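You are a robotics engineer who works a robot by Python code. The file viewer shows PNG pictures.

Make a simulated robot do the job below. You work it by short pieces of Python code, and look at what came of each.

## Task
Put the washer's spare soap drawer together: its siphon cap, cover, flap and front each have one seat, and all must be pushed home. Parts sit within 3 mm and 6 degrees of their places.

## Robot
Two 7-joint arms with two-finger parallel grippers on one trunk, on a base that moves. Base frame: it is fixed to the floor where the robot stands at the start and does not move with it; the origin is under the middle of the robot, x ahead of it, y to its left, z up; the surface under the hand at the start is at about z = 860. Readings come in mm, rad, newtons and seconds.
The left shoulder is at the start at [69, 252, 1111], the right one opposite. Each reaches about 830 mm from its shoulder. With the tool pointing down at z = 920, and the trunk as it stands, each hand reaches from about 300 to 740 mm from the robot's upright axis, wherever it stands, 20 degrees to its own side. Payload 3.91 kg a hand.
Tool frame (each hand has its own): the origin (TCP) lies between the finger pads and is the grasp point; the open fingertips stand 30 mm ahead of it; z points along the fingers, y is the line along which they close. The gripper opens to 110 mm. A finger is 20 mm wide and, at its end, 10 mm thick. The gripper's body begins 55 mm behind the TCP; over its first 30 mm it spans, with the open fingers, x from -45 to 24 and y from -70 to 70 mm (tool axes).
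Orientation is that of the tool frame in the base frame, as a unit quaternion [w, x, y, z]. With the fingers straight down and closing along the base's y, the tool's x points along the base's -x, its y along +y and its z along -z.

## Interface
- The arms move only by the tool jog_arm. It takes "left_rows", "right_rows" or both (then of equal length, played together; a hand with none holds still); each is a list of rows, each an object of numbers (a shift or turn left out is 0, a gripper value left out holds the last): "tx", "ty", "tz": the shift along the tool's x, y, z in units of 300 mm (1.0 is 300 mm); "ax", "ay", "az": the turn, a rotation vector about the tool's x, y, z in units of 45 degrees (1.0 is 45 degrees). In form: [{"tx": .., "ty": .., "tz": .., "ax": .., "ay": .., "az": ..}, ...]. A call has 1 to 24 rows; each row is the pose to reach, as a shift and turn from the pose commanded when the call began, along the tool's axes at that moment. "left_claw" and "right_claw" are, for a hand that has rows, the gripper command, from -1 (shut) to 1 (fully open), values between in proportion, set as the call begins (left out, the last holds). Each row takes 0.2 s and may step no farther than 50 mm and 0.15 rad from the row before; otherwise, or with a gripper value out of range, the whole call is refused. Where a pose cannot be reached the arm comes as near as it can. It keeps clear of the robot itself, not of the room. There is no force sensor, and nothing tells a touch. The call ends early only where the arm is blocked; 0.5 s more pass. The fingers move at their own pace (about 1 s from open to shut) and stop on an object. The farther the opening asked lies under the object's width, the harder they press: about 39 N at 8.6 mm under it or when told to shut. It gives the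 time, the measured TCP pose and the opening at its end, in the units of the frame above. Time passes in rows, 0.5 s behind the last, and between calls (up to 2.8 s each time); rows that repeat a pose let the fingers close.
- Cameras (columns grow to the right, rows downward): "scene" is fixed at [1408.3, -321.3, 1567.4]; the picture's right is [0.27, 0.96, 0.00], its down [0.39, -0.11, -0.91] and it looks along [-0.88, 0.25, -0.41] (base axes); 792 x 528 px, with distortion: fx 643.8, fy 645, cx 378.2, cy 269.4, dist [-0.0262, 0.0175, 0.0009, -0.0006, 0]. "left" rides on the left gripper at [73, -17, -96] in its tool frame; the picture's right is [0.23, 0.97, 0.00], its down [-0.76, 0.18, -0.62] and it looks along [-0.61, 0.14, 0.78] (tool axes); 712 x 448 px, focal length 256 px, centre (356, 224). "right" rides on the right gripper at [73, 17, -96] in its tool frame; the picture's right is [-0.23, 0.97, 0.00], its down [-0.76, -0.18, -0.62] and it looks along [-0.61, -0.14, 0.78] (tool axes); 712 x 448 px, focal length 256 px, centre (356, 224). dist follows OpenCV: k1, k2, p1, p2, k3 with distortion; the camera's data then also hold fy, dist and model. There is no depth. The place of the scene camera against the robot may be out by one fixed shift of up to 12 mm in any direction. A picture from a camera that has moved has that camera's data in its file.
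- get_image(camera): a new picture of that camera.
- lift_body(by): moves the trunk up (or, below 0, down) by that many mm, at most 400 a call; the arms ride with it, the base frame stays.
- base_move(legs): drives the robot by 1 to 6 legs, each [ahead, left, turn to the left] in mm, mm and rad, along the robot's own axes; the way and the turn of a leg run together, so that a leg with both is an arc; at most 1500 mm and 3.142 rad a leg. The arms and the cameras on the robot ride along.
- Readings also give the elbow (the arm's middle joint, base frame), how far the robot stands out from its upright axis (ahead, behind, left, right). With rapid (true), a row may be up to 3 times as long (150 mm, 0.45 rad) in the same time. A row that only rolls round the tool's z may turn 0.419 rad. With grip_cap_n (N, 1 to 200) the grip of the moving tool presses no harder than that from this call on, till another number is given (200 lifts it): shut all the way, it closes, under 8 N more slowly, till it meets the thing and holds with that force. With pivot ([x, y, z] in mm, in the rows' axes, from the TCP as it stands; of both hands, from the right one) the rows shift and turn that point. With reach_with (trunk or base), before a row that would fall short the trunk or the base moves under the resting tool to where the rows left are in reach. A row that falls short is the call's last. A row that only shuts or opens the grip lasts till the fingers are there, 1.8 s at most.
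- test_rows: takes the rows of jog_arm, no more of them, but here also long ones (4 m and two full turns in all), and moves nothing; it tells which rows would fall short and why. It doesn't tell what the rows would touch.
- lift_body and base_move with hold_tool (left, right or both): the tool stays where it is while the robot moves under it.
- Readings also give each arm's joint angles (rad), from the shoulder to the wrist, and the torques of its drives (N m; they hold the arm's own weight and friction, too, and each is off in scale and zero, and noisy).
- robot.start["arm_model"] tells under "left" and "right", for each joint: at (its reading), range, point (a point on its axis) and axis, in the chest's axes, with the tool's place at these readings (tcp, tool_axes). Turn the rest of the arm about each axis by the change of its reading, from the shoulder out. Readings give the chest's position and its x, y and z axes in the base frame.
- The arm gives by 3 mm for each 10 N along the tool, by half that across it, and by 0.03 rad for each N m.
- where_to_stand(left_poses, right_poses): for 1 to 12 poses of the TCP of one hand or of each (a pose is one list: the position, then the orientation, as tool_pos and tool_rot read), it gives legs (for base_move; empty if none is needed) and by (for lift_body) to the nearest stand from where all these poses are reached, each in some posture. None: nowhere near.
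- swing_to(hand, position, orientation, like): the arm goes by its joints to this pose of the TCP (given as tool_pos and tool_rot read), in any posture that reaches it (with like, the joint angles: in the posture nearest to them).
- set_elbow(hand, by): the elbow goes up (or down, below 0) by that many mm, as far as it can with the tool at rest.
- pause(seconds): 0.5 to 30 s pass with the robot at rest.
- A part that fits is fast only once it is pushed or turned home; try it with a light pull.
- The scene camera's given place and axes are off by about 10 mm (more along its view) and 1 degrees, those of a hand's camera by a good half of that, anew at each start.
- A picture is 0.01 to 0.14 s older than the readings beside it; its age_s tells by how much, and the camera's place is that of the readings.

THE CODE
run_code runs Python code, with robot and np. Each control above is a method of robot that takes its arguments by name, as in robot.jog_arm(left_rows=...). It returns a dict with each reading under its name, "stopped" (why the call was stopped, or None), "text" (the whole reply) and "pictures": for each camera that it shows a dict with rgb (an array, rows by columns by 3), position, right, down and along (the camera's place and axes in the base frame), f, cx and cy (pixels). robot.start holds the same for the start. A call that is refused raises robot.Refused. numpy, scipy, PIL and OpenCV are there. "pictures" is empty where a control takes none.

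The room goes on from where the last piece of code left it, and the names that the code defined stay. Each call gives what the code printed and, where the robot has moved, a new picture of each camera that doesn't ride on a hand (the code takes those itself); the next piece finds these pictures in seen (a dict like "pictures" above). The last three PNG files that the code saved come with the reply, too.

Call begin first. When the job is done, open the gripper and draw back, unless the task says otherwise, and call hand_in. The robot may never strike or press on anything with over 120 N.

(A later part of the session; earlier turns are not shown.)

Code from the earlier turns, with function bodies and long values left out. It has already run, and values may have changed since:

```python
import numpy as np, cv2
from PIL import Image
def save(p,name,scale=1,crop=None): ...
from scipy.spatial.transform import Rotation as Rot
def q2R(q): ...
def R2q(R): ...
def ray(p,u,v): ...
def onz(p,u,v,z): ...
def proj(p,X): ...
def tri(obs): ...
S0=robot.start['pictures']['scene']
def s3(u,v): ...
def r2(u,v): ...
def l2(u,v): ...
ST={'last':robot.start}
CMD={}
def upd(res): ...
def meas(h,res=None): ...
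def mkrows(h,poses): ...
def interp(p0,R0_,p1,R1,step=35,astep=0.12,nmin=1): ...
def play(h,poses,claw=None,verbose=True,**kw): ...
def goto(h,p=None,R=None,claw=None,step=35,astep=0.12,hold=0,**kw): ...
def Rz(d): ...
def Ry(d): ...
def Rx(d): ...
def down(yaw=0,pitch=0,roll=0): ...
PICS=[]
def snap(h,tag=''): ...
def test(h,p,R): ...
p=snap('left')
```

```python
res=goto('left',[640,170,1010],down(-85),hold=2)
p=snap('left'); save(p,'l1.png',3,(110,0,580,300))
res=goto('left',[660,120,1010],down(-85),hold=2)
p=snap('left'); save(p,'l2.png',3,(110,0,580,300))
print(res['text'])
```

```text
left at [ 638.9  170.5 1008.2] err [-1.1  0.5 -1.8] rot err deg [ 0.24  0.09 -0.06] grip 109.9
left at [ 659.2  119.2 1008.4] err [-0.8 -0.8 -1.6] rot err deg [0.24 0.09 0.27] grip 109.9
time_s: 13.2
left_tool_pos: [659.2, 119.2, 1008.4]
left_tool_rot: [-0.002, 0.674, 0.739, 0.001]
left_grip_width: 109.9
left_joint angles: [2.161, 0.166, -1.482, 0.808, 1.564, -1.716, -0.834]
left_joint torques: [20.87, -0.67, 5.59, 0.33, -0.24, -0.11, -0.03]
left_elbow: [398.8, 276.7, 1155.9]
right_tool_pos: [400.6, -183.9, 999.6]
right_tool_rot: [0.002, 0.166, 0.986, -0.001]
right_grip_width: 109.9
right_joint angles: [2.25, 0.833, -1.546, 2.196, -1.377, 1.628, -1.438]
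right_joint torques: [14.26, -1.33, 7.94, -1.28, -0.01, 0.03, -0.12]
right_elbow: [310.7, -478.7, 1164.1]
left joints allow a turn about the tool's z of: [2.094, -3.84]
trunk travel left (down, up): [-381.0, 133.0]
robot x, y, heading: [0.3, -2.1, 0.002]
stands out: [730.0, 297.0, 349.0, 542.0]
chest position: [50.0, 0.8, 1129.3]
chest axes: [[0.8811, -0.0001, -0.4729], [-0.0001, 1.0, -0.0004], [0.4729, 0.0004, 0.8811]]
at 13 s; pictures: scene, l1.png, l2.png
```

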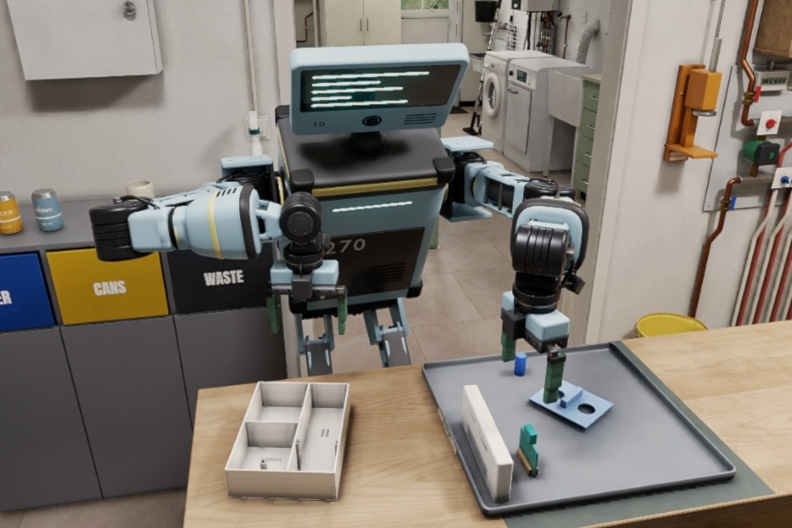

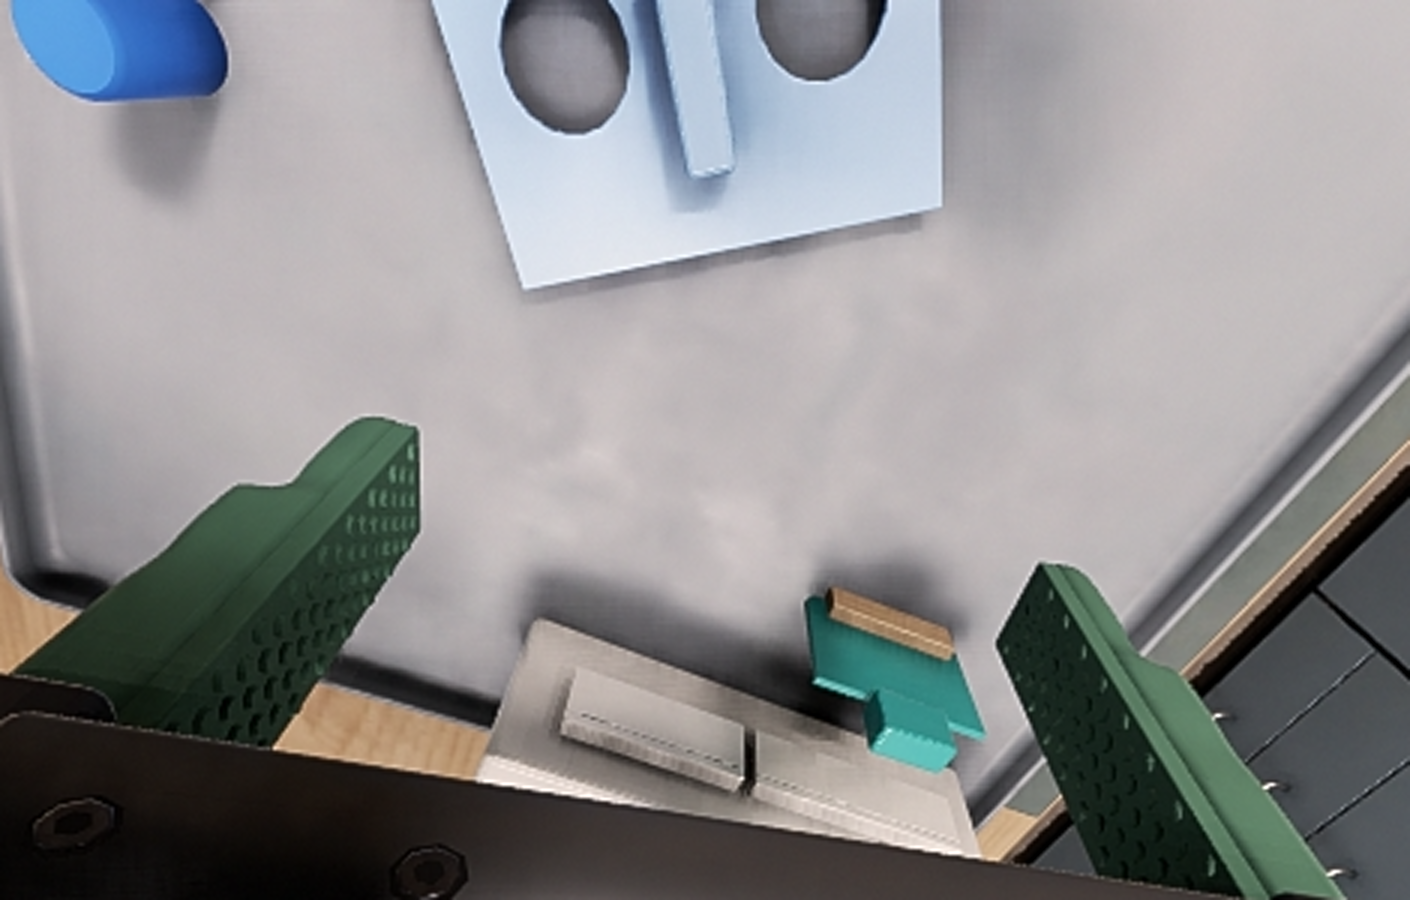

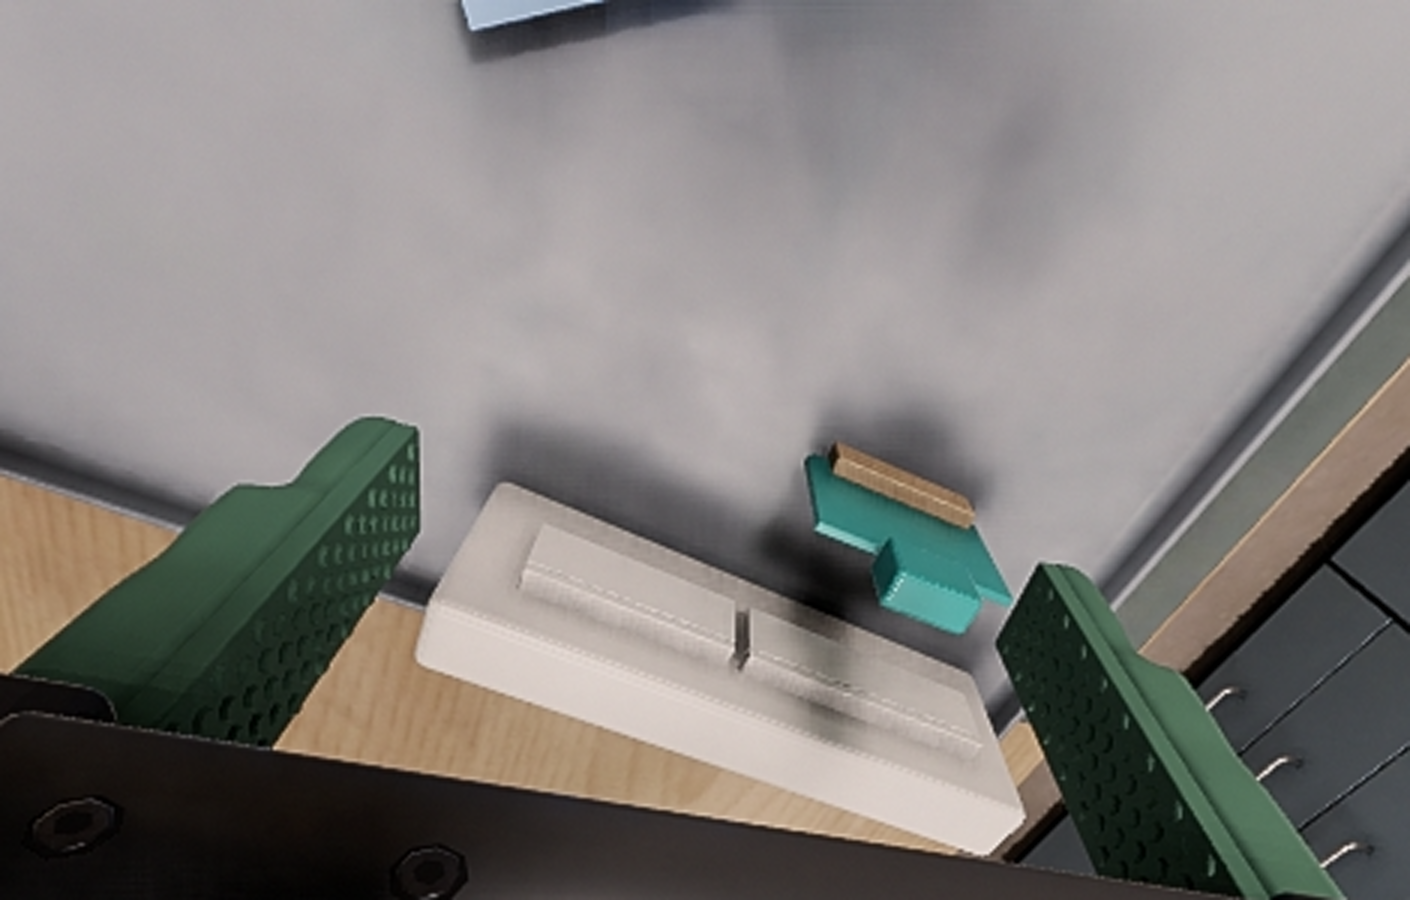

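```python
for uv in [(215,178),(328,350),(200,112),(130,0),(335,365)]:
    print(uv,onz(*r2(*uv),0))
print('table corner',onz(*r2(363,203),860),onz(*r2(572,598),860),onz(*r2(1050,90),860))
def P(p,R): return [float(x) for x in p]+R2q(R)
poses=[P([490,200,900],down(0)),P([590,240,900],down(-60)),P([700,130,930],down(-8)),P([670,65,960],down(-8)),
       P([640,-290,900],down(-19)),P([620,-280,1010],down(-109)),P([630,-200,930],down(-109)),P([450,-190,960],down(-109)),P([700,-310,1000],down(-19))]
w=robot.where_to_stand(left_poses=poses); print(w['text'])
for q in poses:
    print(q[:3],test('left',q[:3],q2R(q[3:])))
```

```text
(215, 178) [  312.59 -1232.33     0.  ]
(328, 350) [  725.67 -1276.46     0.  ]
(200, 112) [  205.64 -1164.       0.  ]
(130, 0) [   35.24 -1145.18     0.  ]
(335, 365) [  769.17 -1288.82     0.  ]
table corner [ 361.92 -384.46  860.  ] [ 809.26 -422.67  860.  ] [401.68  57.48 860.  ]
legs: [[75.0, -150.0, 0.0], [0.0, 0.0, -0.524]]
by: 0.0
[490.0, 200.0, 900.0] every row is in reach
[590.0, 240.0, 900.0] every row is in reach
[700.0, 130.0, 930.0] every row is in reach
[670.0, 65.0, 960.0] every row is in reach
[640.0, -290.0, 900.0] left hand would fall short: row 2, 3, 4, 5 (row 2: the arm would meet the robot's body; short by 47.0 mm and 0.14 rad; no clear posture reaches the last pose from here; it does with the base 141.0 mm ahead and -141.0 to the left; with reach_with the robot looks for a place from which the rows are in reach)
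[620.0, -280.0, 1010.0] left hand would fall short: row 2, 3, 4, 5 (row 2: the arm would meet the robot's body; short by 39.0 mm and 0.035 rad; no clear posture reaches the last pose from here; it does with the base 141.0 mm ahead and -141.0 to the left; with reach_with the robot looks for a place from which the rows are in reach)
[630.0, -200.0, 930.0] left hand would fall short: row 2, 3, 4 (row 2: the arm would meet the robot's body; short by 29.0 mm and 0.035 rad; no clear posture reaches the last pose from here; it does with the base 141.0 mm ahead and -141.0 to the left; with reach_with the robot looks for a place from which the rows are in reach)
[450.0, -190.0, 960.0] left hand would fall short: row 4 (row 4: the arm would meet the robot's body; short by 45.0 mm and 0.052 rad; no clear posture reaches the last pose from here; it does with the base -71.0 mm ahead and -71.0 to the left; it does with the tool turned by [-0.489, 0.175, 0.0] rad about the base axes; with reach_with the robot looks for a place from which the rows are in reach)
[700.0, -310.0, 1000.0] left hand would fall short: row 1, 2, 3, 4, 5 (row 1: the arm would meet the robot's body; short by 4.0 mm and 0.017 rad; no clear posture reaches the last pose from here; it does with the base 212.0 mm ahead and -212.0 to the left; with reach_with the robot looks for a place from which the rows are in reach)
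at 13 s; pictures: scene
```

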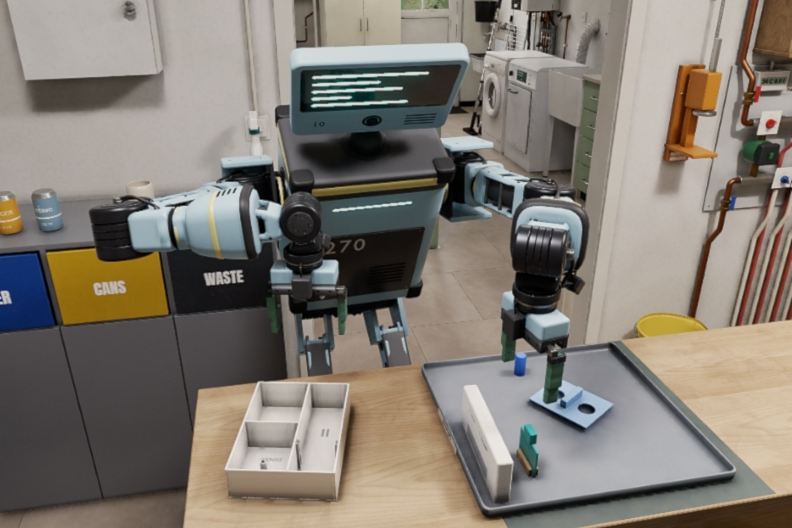

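```python
print(onz(S0,186,485,0),onz(S0,0,512,0))
goto('left',[520,200,1060],down(-20))
for yaw in (30,45): print(test('right',[300,-470,1040],down(yaw)))
print(test('right',[330,-450,1040],down(-180)))
```

```text
[-407.13 -490.59    0.  ] [ -442.2  -1075.67     0.  ]
left at [ 518.7  200.3 1059. ] err [-1.3  0.3 -1. ] rot err deg [ 0.11 -0.02 -0.15] grip 109.9
right hand would fall short: row 4 (row 4: joint 6, 7 at its end (1 is at the shoulder); short by 18.0 mm and 0.052 rad; another posture of the arm reaches the last pose; with reach_with the robot looks for a place from which the rows are in reach)
right hand would fall short: row 4 (row 4: joint 7 at its end (1 is at the shoulder); short by 54.0 mm and 0.209 rad; another posture of the arm reaches the last pose; with reach_with the robot looks for a place from which the rows are in reach)
every row is in reach
at 16 s; pictures: scene
```

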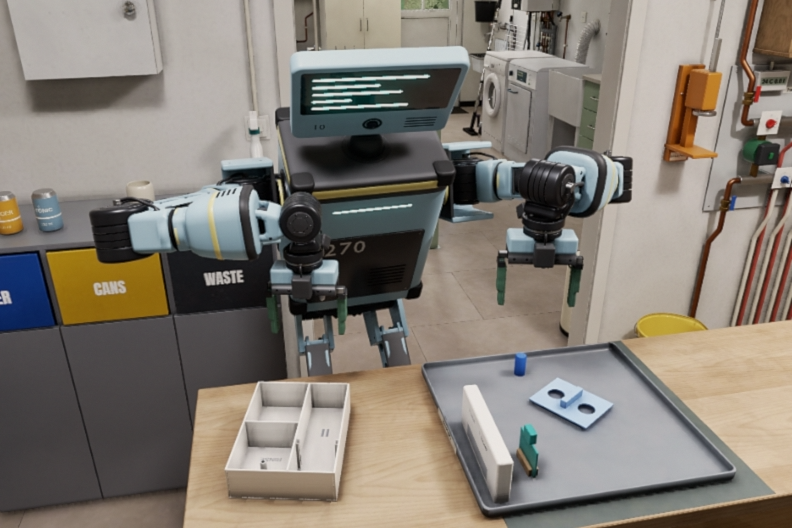

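```python
goto('right',[380,-300,1050],down(-60))
goto('right',[330,-450,1040],down(-200),hold=1)
p=snap('right'); save(p,'r1.png',2); print(ST['last']['text'])
```

```text
right at [ 378.8 -299.6 1052.5] err [-1.2  0.4  2.5] rot err deg [ 0.08 -0.31 -0.16] grip 109.9
right at [ 330.4 -448.7 1041.5] err [0.4 1.3 1.5] rot err deg [ 0.07 -0.25  0.19] grip 109.9
time_s: 23.6
left_tool_pos: [518.8, 200.6, 1059.2]
left_tool_rot: [-0.002, 0.173, 0.985, 0.002]
left_grip_width: 109.9
left_joint angles: [2.262, 0.682, -1.471, 1.672, 1.754, -1.785, 0.667]
left_joint torques: [16.27, -1.87, 8.26, -1.38, -0.17, -0.17, -0.11]
left_elbow: [339.4, 442.7, 1181.0]
right_tool_pos: [330.4, -448.7, 1041.5]
right_tool_rot: [-0.001, 0.985, -0.172, 0.002]
right_grip_width: 109.9
right_joint angles: [2.285, 1.641, -1.41, 2.197, -1.351, 1.885, 0.937]
right_joint torques: [5.88, -3.31, 7.4, -1.18, -0.06, -0.05, -0.17]
right_elbow: [73.4, -586.5, 1128.6]
right joints allow a turn about the tool's z of: [1.92, -3.84]
trunk travel left (down, up): [-386.0, 128.0]
robot x, y, heading: [0.3, -2.2, 0.002]
stands out: [571.0, 296.0, 508.0, 653.0]
chest position: [48.9, 0.3, 1130.9]
chest axes: [[0.8825, 0.0, -0.4702], [0.0, 1.0, 0.0], [0.4702, 0.0, 0.8825]]
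at 24 s; pictures: scene, r1.png
```

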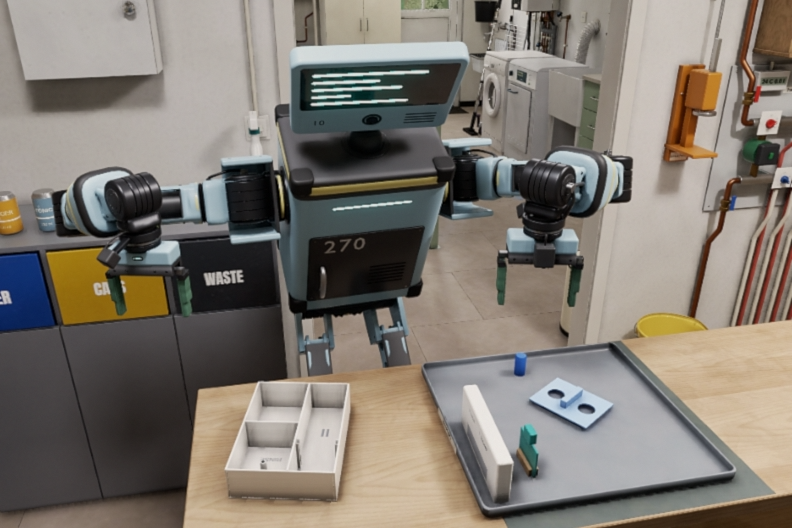

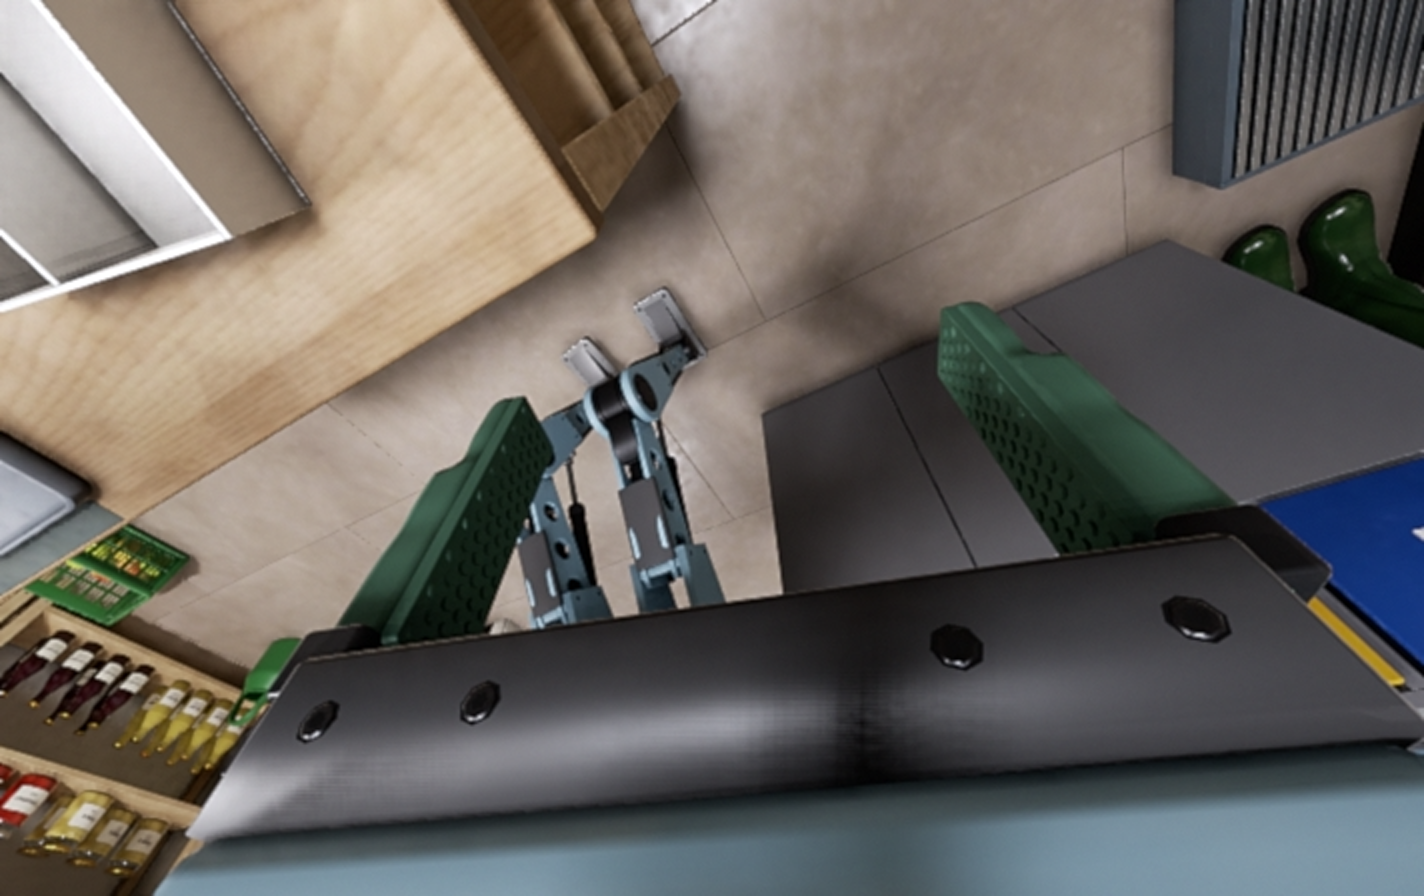

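```python
p=PICS[-1]
print(onz(p,325,147,0),onz(p,287,172,0),onz(p,297,117,860),onz(p,381,206,0))
goto('right',[380,-400,1060],down(-90))
res=upd(robot.base_move(legs=[[50,-200,0],[0,0,-0.3]])); print(res['text'])
for h in ('left','right'): CMD[h]=meas(h)
```

```text
[  92.93 -120.89    0.  ] [ 93.33 111.57   0.  ] [ 360.79 -395.51  860.  ] [-330.35 -175.1     0.  ]
right at [ 380.3 -398.8 1059.9] err [ 0.3  1.2 -0.1] rot err deg [ 0.08 -0.08 -0.16] grip 109.9
time_s: 30.6
left_tool_pos: [606.0, -156.0, 1059.6]
left_tool_rot: [-0.001, 0.315, 0.949, 0.002]
left_grip_width: 109.9
left_joint angles: [2.251, 0.682, -1.477, 1.672, 1.749, -1.778, 0.665]
left_joint torques: [16.31, -1.57, 8.26, -0.85, -0.17, -0.11, -0.1]
left_elbow: [500.9, 122.7, 1183.8]
right_tool_pos: [299.2, -689.4, 1061.6]
right_tool_rot: [0.001, 0.803, 0.595, 0.002]
right_grip_width: 109.9
right_joint angles: [2.162, 1.401, -1.274, 2.11, -1.339, 1.901, -0.817]
right_joint torques: [9.76, -2.67, 7.52, -1.72, -0.04, 0.14, -0.09]
right_elbow: [29.5, -791.2, 1144.8]
trunk travel left (down, up): [-390.0, 124.0]
robot x, y, heading: [51.0, -200.5, -0.286]
stands out: [572.0, 295.0, 509.0, 645.0]
chest position: [96.1, -212.0, 1135.3]
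chest axes: [[0.8478, -0.2546, -0.4652], [0.2875, 0.9578, -0.0003], [0.4456, -0.1335, 0.8852]]
at 31 s; pictures: scene
```

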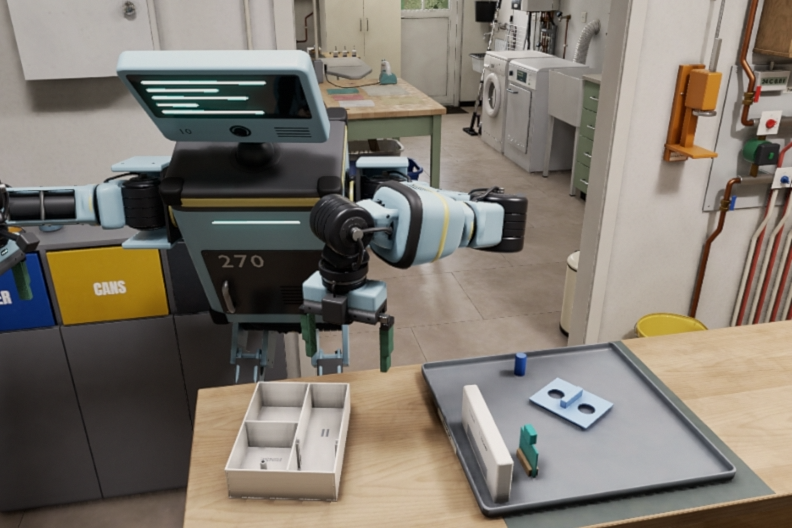

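```python
for q in poses:
    print(q[:3],test('left',q[:3],q2R(q[3:])))
views=[([560,-215,1020],down(-19)),([500,-200,1000],down(-19)),([640,-250,1000],down(-19)),([570,-215,1020],down(-64)),([560,-215,1020],down(-109)),
       ([560,-225,1020],down(-154)),([560,-225,1030],down(-195)),([560,-160,1000],down(-109,15)),([560,-225,1020],down(26)),([560,-235,1020],down(65))]
for p_,R_ in views: print(p_,test('left',p_,R_))
```

```text
[490.0, 200.0, 900.0] every row is in reach
[590.0, 240.0, 900.0] every row is in reach
[700.0, 130.0, 930.0] every row is in reach
[670.0, 65.0, 960.0] every row is in reach
[640.0, -290.0, 900.0] every row is in reach
[620.0, -280.0, 1010.0] every row is in reach
[630.0, -200.0, 930.0] every row is in reach
[450.0, -190.0, 960.0] every row is in reach
[700.0, -310.0, 1000.0] every row is in reach
[560, -215, 1020] every row is in reach
[500, -200, 1000] every row is in reach
[640, -250, 1000] every row is in reach
[570, -215, 1020] every row is in reach
[560, -215, 1020] every row is in reach
[560, -225, 1020] every row is in reach
[560, -225, 1030] every row is in reach
[560, -160, 1000] every row is in reach
[560, -225, 1020] every row is in reach
[560, -235, 1020] every row is in reach
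at 31 s; pictures: scene
```

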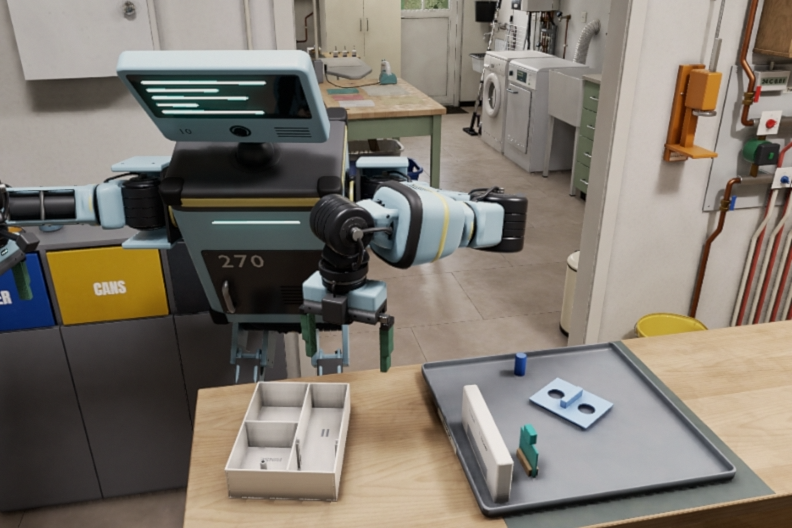

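```python
def snap(h,tag=''):
    g=robot.get_image(camera=h); p=g['pictures'][h]
    p['cam']=h; p['tag']=tag; p['id']=len(PICS)
    if h!='scene':
        p['tool']=meas(h); p['grip']=ST['last'][h+'_grip_width']; p['cmd']=(CMD[h][0].copy(),CMD[h][1].copy()); p['joints']=ST['last'][h+'_joint angles']
    PICS.append(p); return p
def sheet(ps,name,cols=3,crop=(0,0,712,320),scale=1):
    ims=[np.ascontiguousarray((p['rgb'] if isinstance(p,dict) else p)[crop[1]:crop[3],crop[0]:crop[2]]).copy() for p in ps]
    ims=[cv2.resize(i,None,fx=scale,fy=scale,interpolation=cv2.INTER_CUBIC) for i in ims]
    for p,i in zip(ps,ims):
        if isinstance(p,dict): cv2.putText(i,str(p['id']),(5,25),0,0.8,(255,0,0),2)
    while len(ims)%cols: ims.append(np.zeros_like(ims[0]))
    Image.fromarray(np.vstack([np.hstack(ims[i:i+cols]) for i in range(0,len(ims),cols)])).save(name)
views=[([560,-225,1020],down(65)),([560,-225,1020],down(26)),([560,-215,1020],down(-19)),([500,-200,1000],down(-19)),([640,-250,1000],down(-19)),([520,-210,1090],down(-19)),
       ([590,-225,1020],down(-19,15)),([570,-215,1020],down(-64)),([560,-215,1020],down(-109)),([560,-160,1010],down(-109,-15)),([560,-260,1020],down(-109,15)),
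       ([560,-225,1030],down(-109,0,15)),([560,-225,1030],down(-109,0,-15)),([560,-225,1020],down(-154)),([560,-225,1030],down(-195))]
CAL=[]
for p_,R_ in views:
    t=test('left',p_,R_)
    if 'every' not in t: print('skip',p_,t); continue
    res=goto('left',p_,R_,hold=3)
    if res['stopped']: break
    CAL.append(snap('left','cal'))
sheet(CAL,'cal.png')
```

```text
left at [ 559.6 -223.7 1020.5] err [-0.4  1.3  0.5] rot err deg [ 0.17  0.38 -0.16] grip 109.9
left at [ 559.5 -225.  1020.7] err [-0.5  0.   0.7] rot err deg [-0.14  0.09 -0.12] grip 109.9
left at [ 557.8 -215.4 1020.5] err [-2.2 -0.4  0.5] rot err deg [ 0.24  0.08 -0.23] grip 109.9
left at [ 497.5 -198.8  999.3] err [-2.5  1.2 -0.7] rot err deg [ 0.23 -0.04 -0.11] grip 109.9
left at [ 638.8 -251.5  997.7] err [-1.2 -1.5 -2.3] rot err deg [ 0.24  0.08 -0.11] grip 109.9
left at [ 522.1 -208.  1091.3] err [2.1 2.  1.3] rot err deg [ 0.23 -0.04 -0.11] grip 109.9
left at [ 588.4 -225.2 1019.2] err [-1.6 -0.2 -0.8] rot err deg [ 0.06  0.15 -0.17] grip 109.9
left at [ 571.2 -214.8 1020.8] err [1.2 0.2 0.8] rot err deg [ 0.12  0.19 -0.01] grip 109.9
left at [ 561.4 -214.4 1019.9] err [ 1.4  0.6 -0.1] rot err deg [0.05 0.32 0.04] grip 109.9
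left at [ 560.4 -159.8 1012.4] err [0.4 0.2 2.4] rot err deg [ 0.16 -0.08 -0.12] grip 109.9
left at [ 559.1 -259.9 1021.5] err [-0.9  0.1  1.5] rot err deg [ 0.17 -0.01  0.11] grip 109.9
left at [ 560.2 -225.2 1029.4] err [ 0.2 -0.2 -0.6] rot err deg [ 0.05 -0.   -0.12] grip 109.9
left at [ 559.9 -224.8 1030. ] err [-0.1  0.2  0. ] rot err deg [ 0.26  0.37 -0.08] grip 109.9
left at [ 560.8 -224.2 1019.7] err [ 0.8  0.8 -0.3] rot err deg [ 0.22  0.05 -0.12] grip 109.9
left at [ 559.8 -226.1 1029.6] err [-0.2 -1.1 -0.4] rot err deg [ 0.36  0.07 -0.06] grip 109.9
at 59 s; pictures: scene
```

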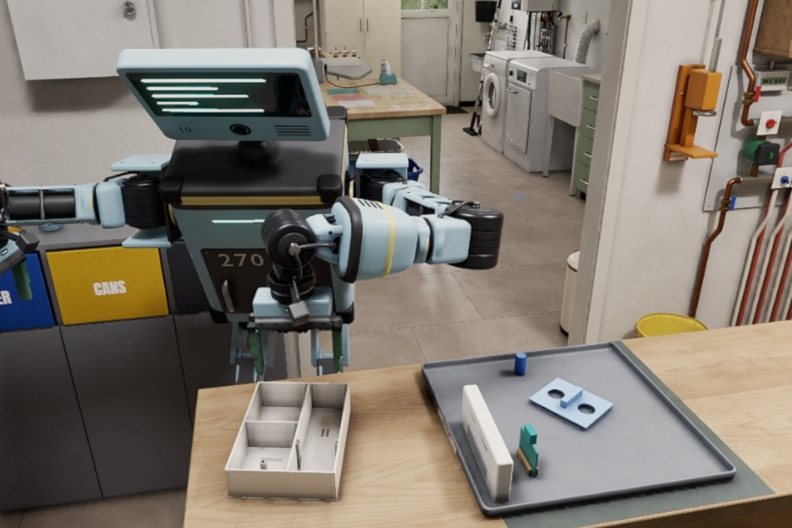

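View /workdir/runs/start0/cal.png

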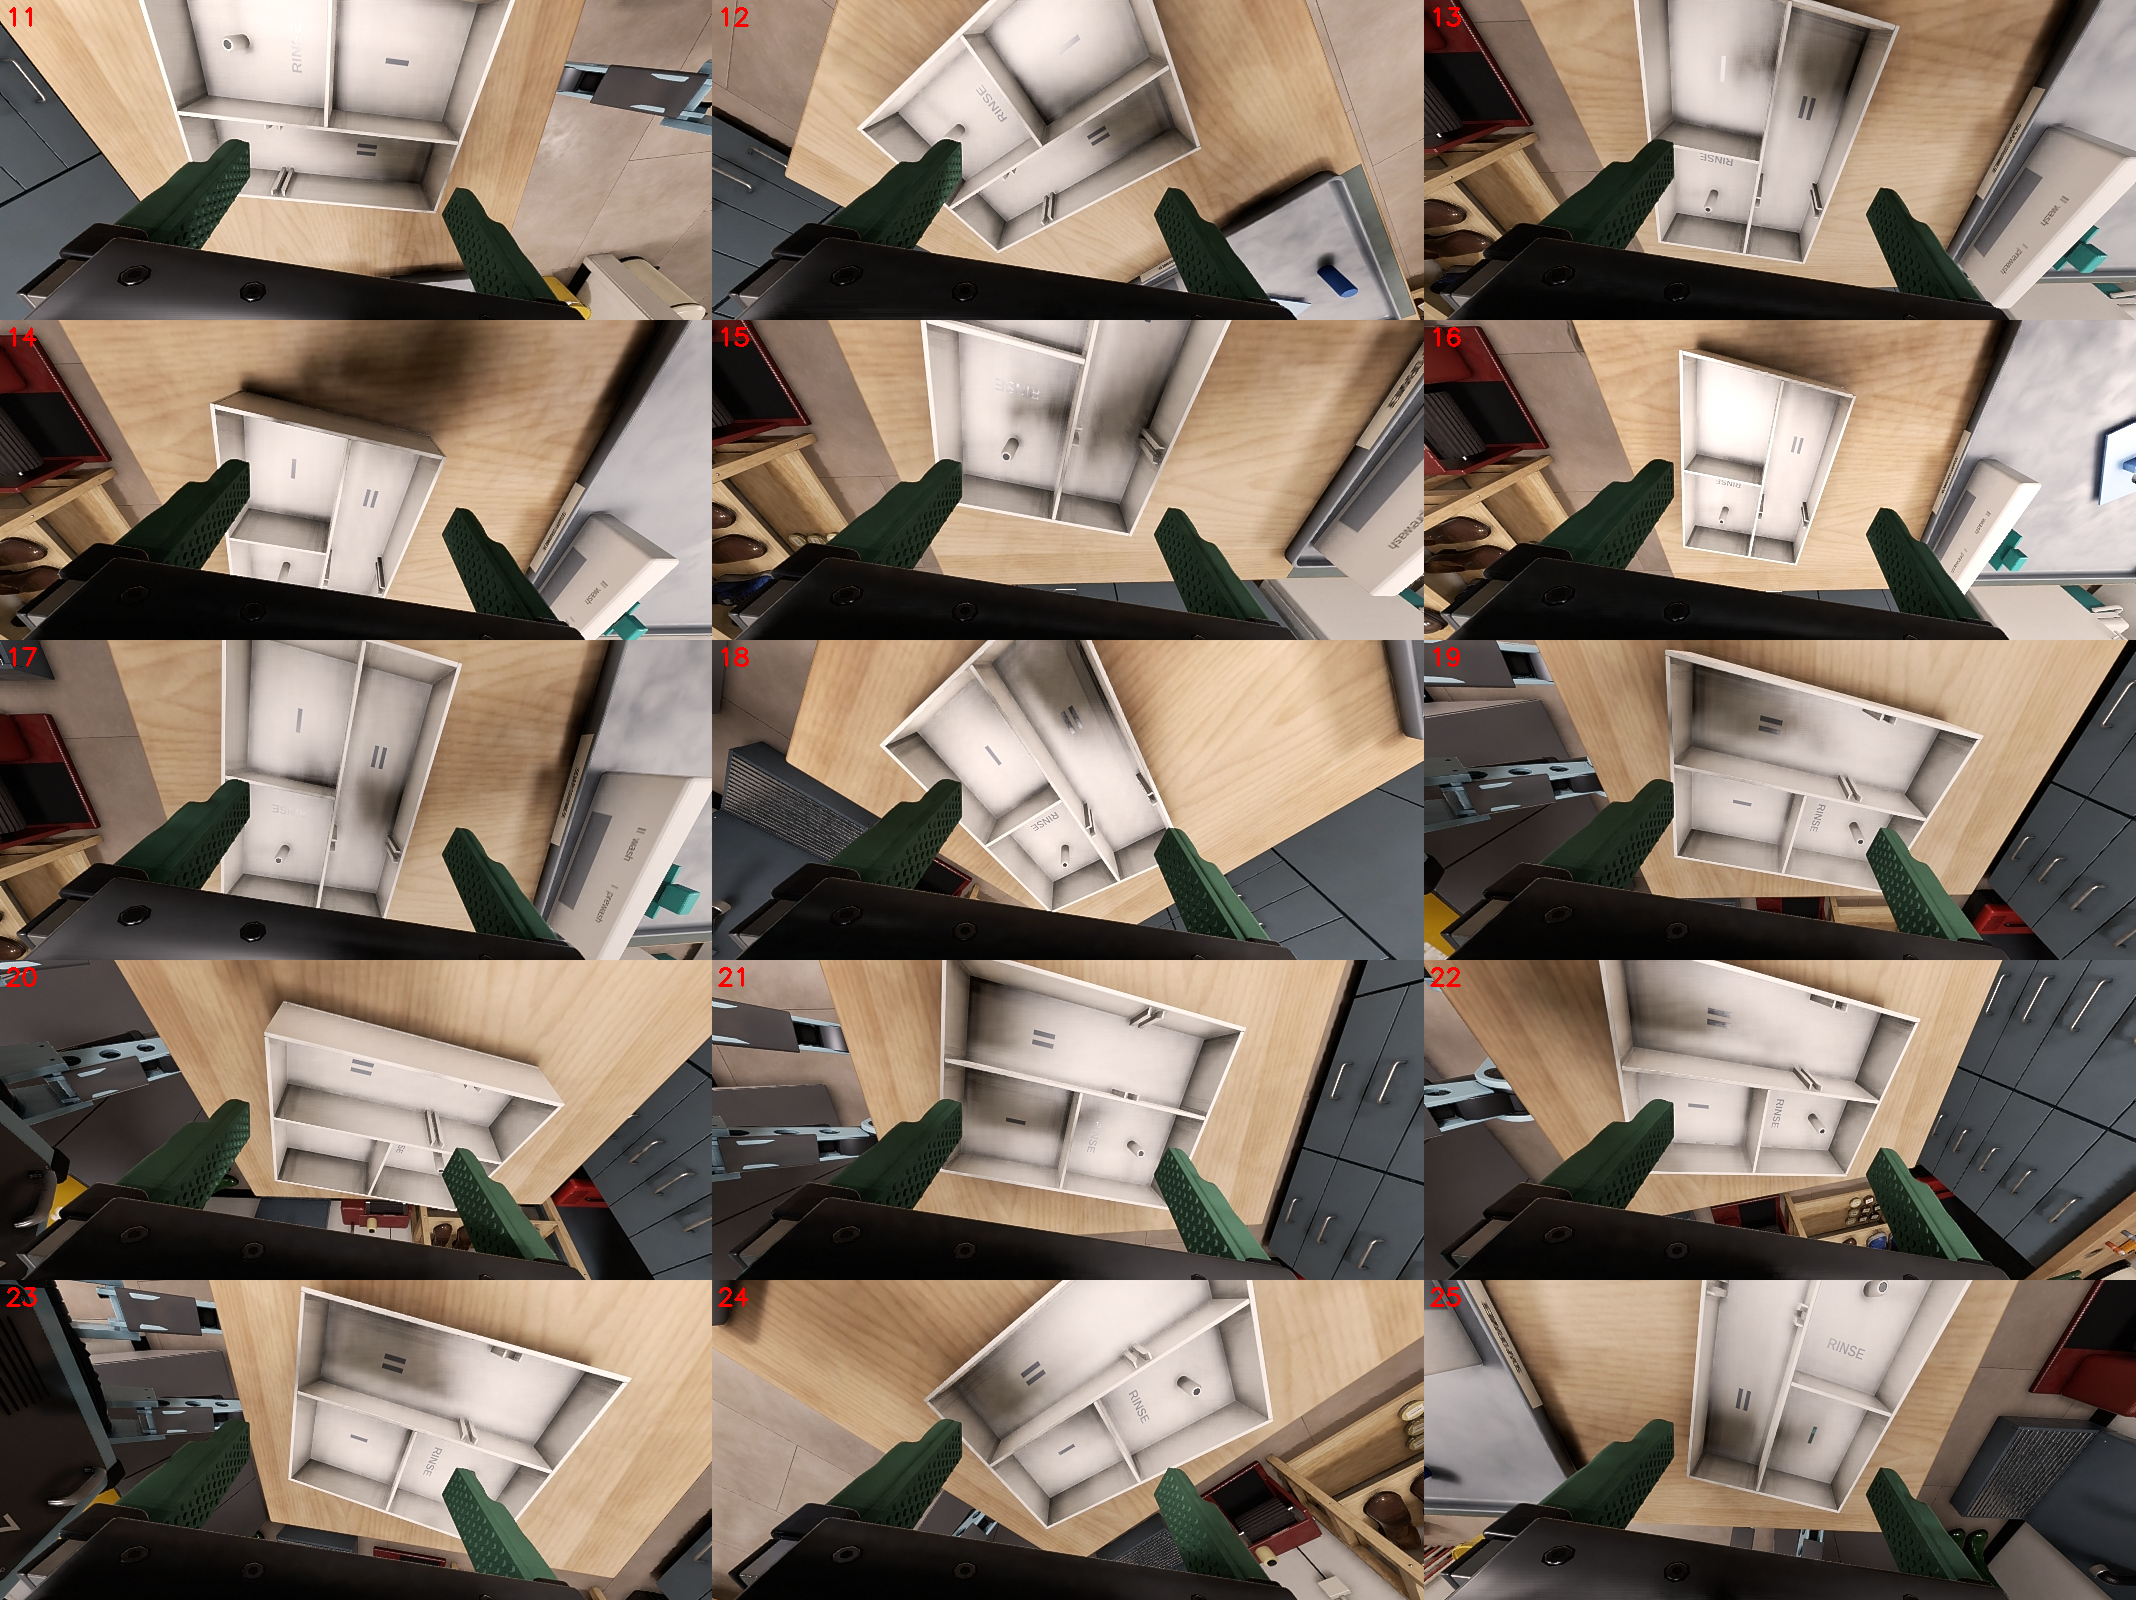

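```python
from scipy.optimize import least_squares
picks={11:dict(NL=(436,211),T=(227,44)),12:dict(FR=(858,128),NL=(1200,147),FL=(998,251)),13:dict(NL=(1898,26),FR=(1659,241),FL=(1805,263),T=(1707,208)),
14:dict(NR=(211,404),NL=(443,457)),15:dict(FL=(1131,535),T=(1006,456)),16:dict(NR=(1679,351),NL=(1854,396),FR=(1683,547),FL=(1796,565),T=(1722,521)),
17:dict(NL=(462,664),T=(278,861)),18:dict(NR=(880,745),FR=(1052,911),T=(1065,864)),19:dict(NL=(1665,656),FL=(1982,737),NR=(1674,857),T=(1861,841)),
20:dict(NL=(265,1035),FL=(563,1104),NR=(275,1181)),21:dict(FL=(1246,1028),T=(1141,1153)),22:dict(FL=(1920,1020),FR=(1846,1176),T=(1822,1131)),
23:dict(NL=(301,1290),FL=(630,1380),NR=(289,1479)),24:dict(NL=(925,1399),NR=(1047,1528),FR=(1272,1420),T=(1197,1390)),25:dict(NL=(1687,1475),NR=(1839,1512),T=(1883,1286))}
OBS=[(i,n,uv[0]%712,uv[1]%320) for i,d in picks.items() for n,uv in d.items()]
# nominal mounts from the pictures
def camR(p): 
    M=np.stack([p['right'],p['down'],p['along']],1); U,_,Vt=np.linalg.svd(M); return U@Vt
for p in CAL[:4]:
    t,R=p['tool']; print(R.T@(p['position']-t), Rot.from_matrix(R.T@camR(p)).as_rotvec(degrees=True))
MOUNT0={}
for h in ('left','right'):
    ps=[p for p in PICS if p['cam']==h]
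    MOUNT0[h]=(np.mean([p['tool'][1].T@(p['position']-p['tool'][0]) for p in ps],0), Rot.from_matrix([p['tool'][1].T@camR(p) for p in ps]).mean().as_matrix())
print(MOUNT0)
def mkcam(t,R,mount,f=256.3,cx=356.,cy=224.):
    Rc=R@mount[1]
    return dict(position=t+R@mount[0],right=Rc[:,0],down=Rc[:,1],along=Rc[:,2],f=f,cx=cx,cy=cy)
names=['NR','NL','FR','FL','T']
def fit0(src):
    X0=np.array([tri([(PICS[i],u,v) for i,n,u,v in OBS if n==m])[0] for m in names])
    def f(x):
        m=(MOUNT0['left'][0]+x[:3],MOUNT0['left'][1]@Rot.from_rotvec(x[3:6]).as_matrix()); X=x[6:].reshape(-1,3)
        return np.concatenate([proj(mkcam(*PICS[i][src],m),X[names.index(n)])[0]-(u,v) for i,n,u,v in OBS])
    s=least_squares(f,np.r_[np.zeros(6),X0.ravel()],x_scale='jac')
    print(src,'rms',np.sqrt(np.mean(s.fun**2)),s.x[:3],np.degrees(s.x[3:6])); print(s.x[6:].reshape(-1,3)); return s
s1=fit0('tool'); s2=fit0('cmd')
```

```text
[ 72.38 -18.61 -95.93] [-32.56 -25.84  73.79]
[ 73.54 -18.15 -96.7 ] [-32.45 -25.91  73.76]
[ 70.84 -17.71 -95.38] [-32.61 -25.85  73.66]
[ 71.76 -17.8  -97.32] [-32.52 -25.8   73.67]
{'left': (array([ 71.72, -17.23, -96.32]), array([[ 0.23, -0.76, -0.61],
       [ 0.97,  0.18,  0.14],
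       [-0.  , -0.62,  0.78]])), 'right': (array([ 71.48,  16.2 , -96.22]), array([[-0.23, -0.76, -0.61],
       [ 0.97, -0.18, -0.14],
       [-0.  , -0.62,  0.78]]))}
tool rms 0.8761995424097874 [-4.98  3.1  -1.46] [ 0.44 -0.14 -0.24]
[[ 450.84 -284.93  916.85]
 [ 499.56 -135.13  917.19]
 [ 660.   -354.72  913.69]
 [ 707.98 -202.63  915.72]
 [ 635.35 -298.03  896.53]]
cmd rms 1.1080184834486382 [-1.36 -0.56  4.05] [-0.65  0.76 -0.64]
[[ 452.23 -285.99  914.44]
 [ 498.82 -136.44  913.03]
 [ 661.03 -352.02  912.71]
 [ 707.93 -200.18  912.4 ]
 [ 636.73 -297.31  894.07]]
at 59 s; pictures: none, as the robot has not moved
```

```python
def ortho(M):
    U,_,Vt=np.linalg.svd(M); return U@Vt
MOUNT0['left']=(np.array([73.,-17,-96]),MOUNT0['left'][1]); MOUNT0['right']=(np.array([73.,17,-96]),MOUNT0['right'][1])
def pic_tool(p):
    m=MOUNT0[p['cam']]; R=camR(p)@m[1].T; return (np.array(p['position'])-R@m[0],R)
for p in PICS:
    if p['cam']!='scene': p['ptool']=pic_tool(p)
for p in CAL: print(p['id'],p['ptool'][0]-p['cmd'][0],p['tool'][0]-p['cmd'][0],np.degrees(Rot.from_matrix(p['ptool'][1]@p['cmd'][1].T).as_rotvec()))
s3_=fit0('ptool')
g=robot.get_image(camera='left'); print(g['text'],g['taken'],g['pictures']['left']['position'],CAL[-1]['position'])
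```

```text
11 [1.42 1.24 0.47] [-0.4  1.3  0.5] [ 0.21  0.34 -0.2 ]
12 [-0.29 -1.49  1.41] [-0.5  0.   0.7] [-0.24 -0.01 -0.17]
13 [-0.25 -1.75 -0.01] [-2.2 -0.4  0.5] [ 0.19 -0.01 -0.14]
14 [-1.6   0.06  0.62] [-2.5  1.2 -0.7] [ 0.17 -0.03 -0.03]
15 [ 0.32 -2.63 -0.05] [-1.2 -1.5 -2.3] [ 0.17 -0.05 -0.17]
16 [2.25 0.27 1.68] [2.1 2.  1.3] [ 0.2  -0.   -0.13]
17 [-0.07 -1.43  0.2 ] [-1.6 -0.2 -0.8] [ 0.17  0.1  -0.21]
18 [ 0.06 -1.8   0.18] [1.2 0.2 0.8] [0.11 0.13 0.1 ]
19 [ 0.52 -1.52  1.15] [ 1.4  0.6 -0.1] [ 0.07  0.36 -0.06]
20 [ 0.64 -2.02  1.79] [0.4 0.2 2.4] [ 0.15 -0.1   0.05]
21 [ 1.12 -0.98  1.63] [-0.9  0.1  1.5] [0.17 0.04 0.11]
22 [ 0.2  -1.64  0.45] [ 0.2 -0.2 -0.6] [0.27 0.1  0.01]
23 [-0.1  -1.57  0.27] [-0.1  0.2  0. ] [ 0.21  0.27 -0.09]
24 [-0.38 -1.96 -0.85] [ 0.8  0.8 -0.3] [ 0.2   0.21 -0.09]
25 [ 0.41 -1.48 -0.8 ] [-0.2 -1.1 -0.4] [ 0.38 -0.01 -0.16]
ptool rms 0.894328505438043 [-2.92  1.01 -1.97] [-0.24  0.15 -0.06]
[[ 450.35 -286.22  917.58]
 [ 499.79 -135.93  917.36]
 [ 660.17 -356.8   914.61]
 [ 709.5  -203.31  916.66]
 [ 636.06 -299.06  898.3 ]]
taken  [ 635.3 -229.8 1125.2] [ 635.3 -229.8 1125.2]
at 59 s; pictures: none, as the robot has not moved
```

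```python
save(PICS[21],'a.png',4,(200,0,560,260)); save(PICS[11],'b.png',4,(140,0,500,240)); save(PICS[15],'c.png',4,(190,0,550,240))
```

```text
at 59 s; pictures: a.png, b.png, c.png
```

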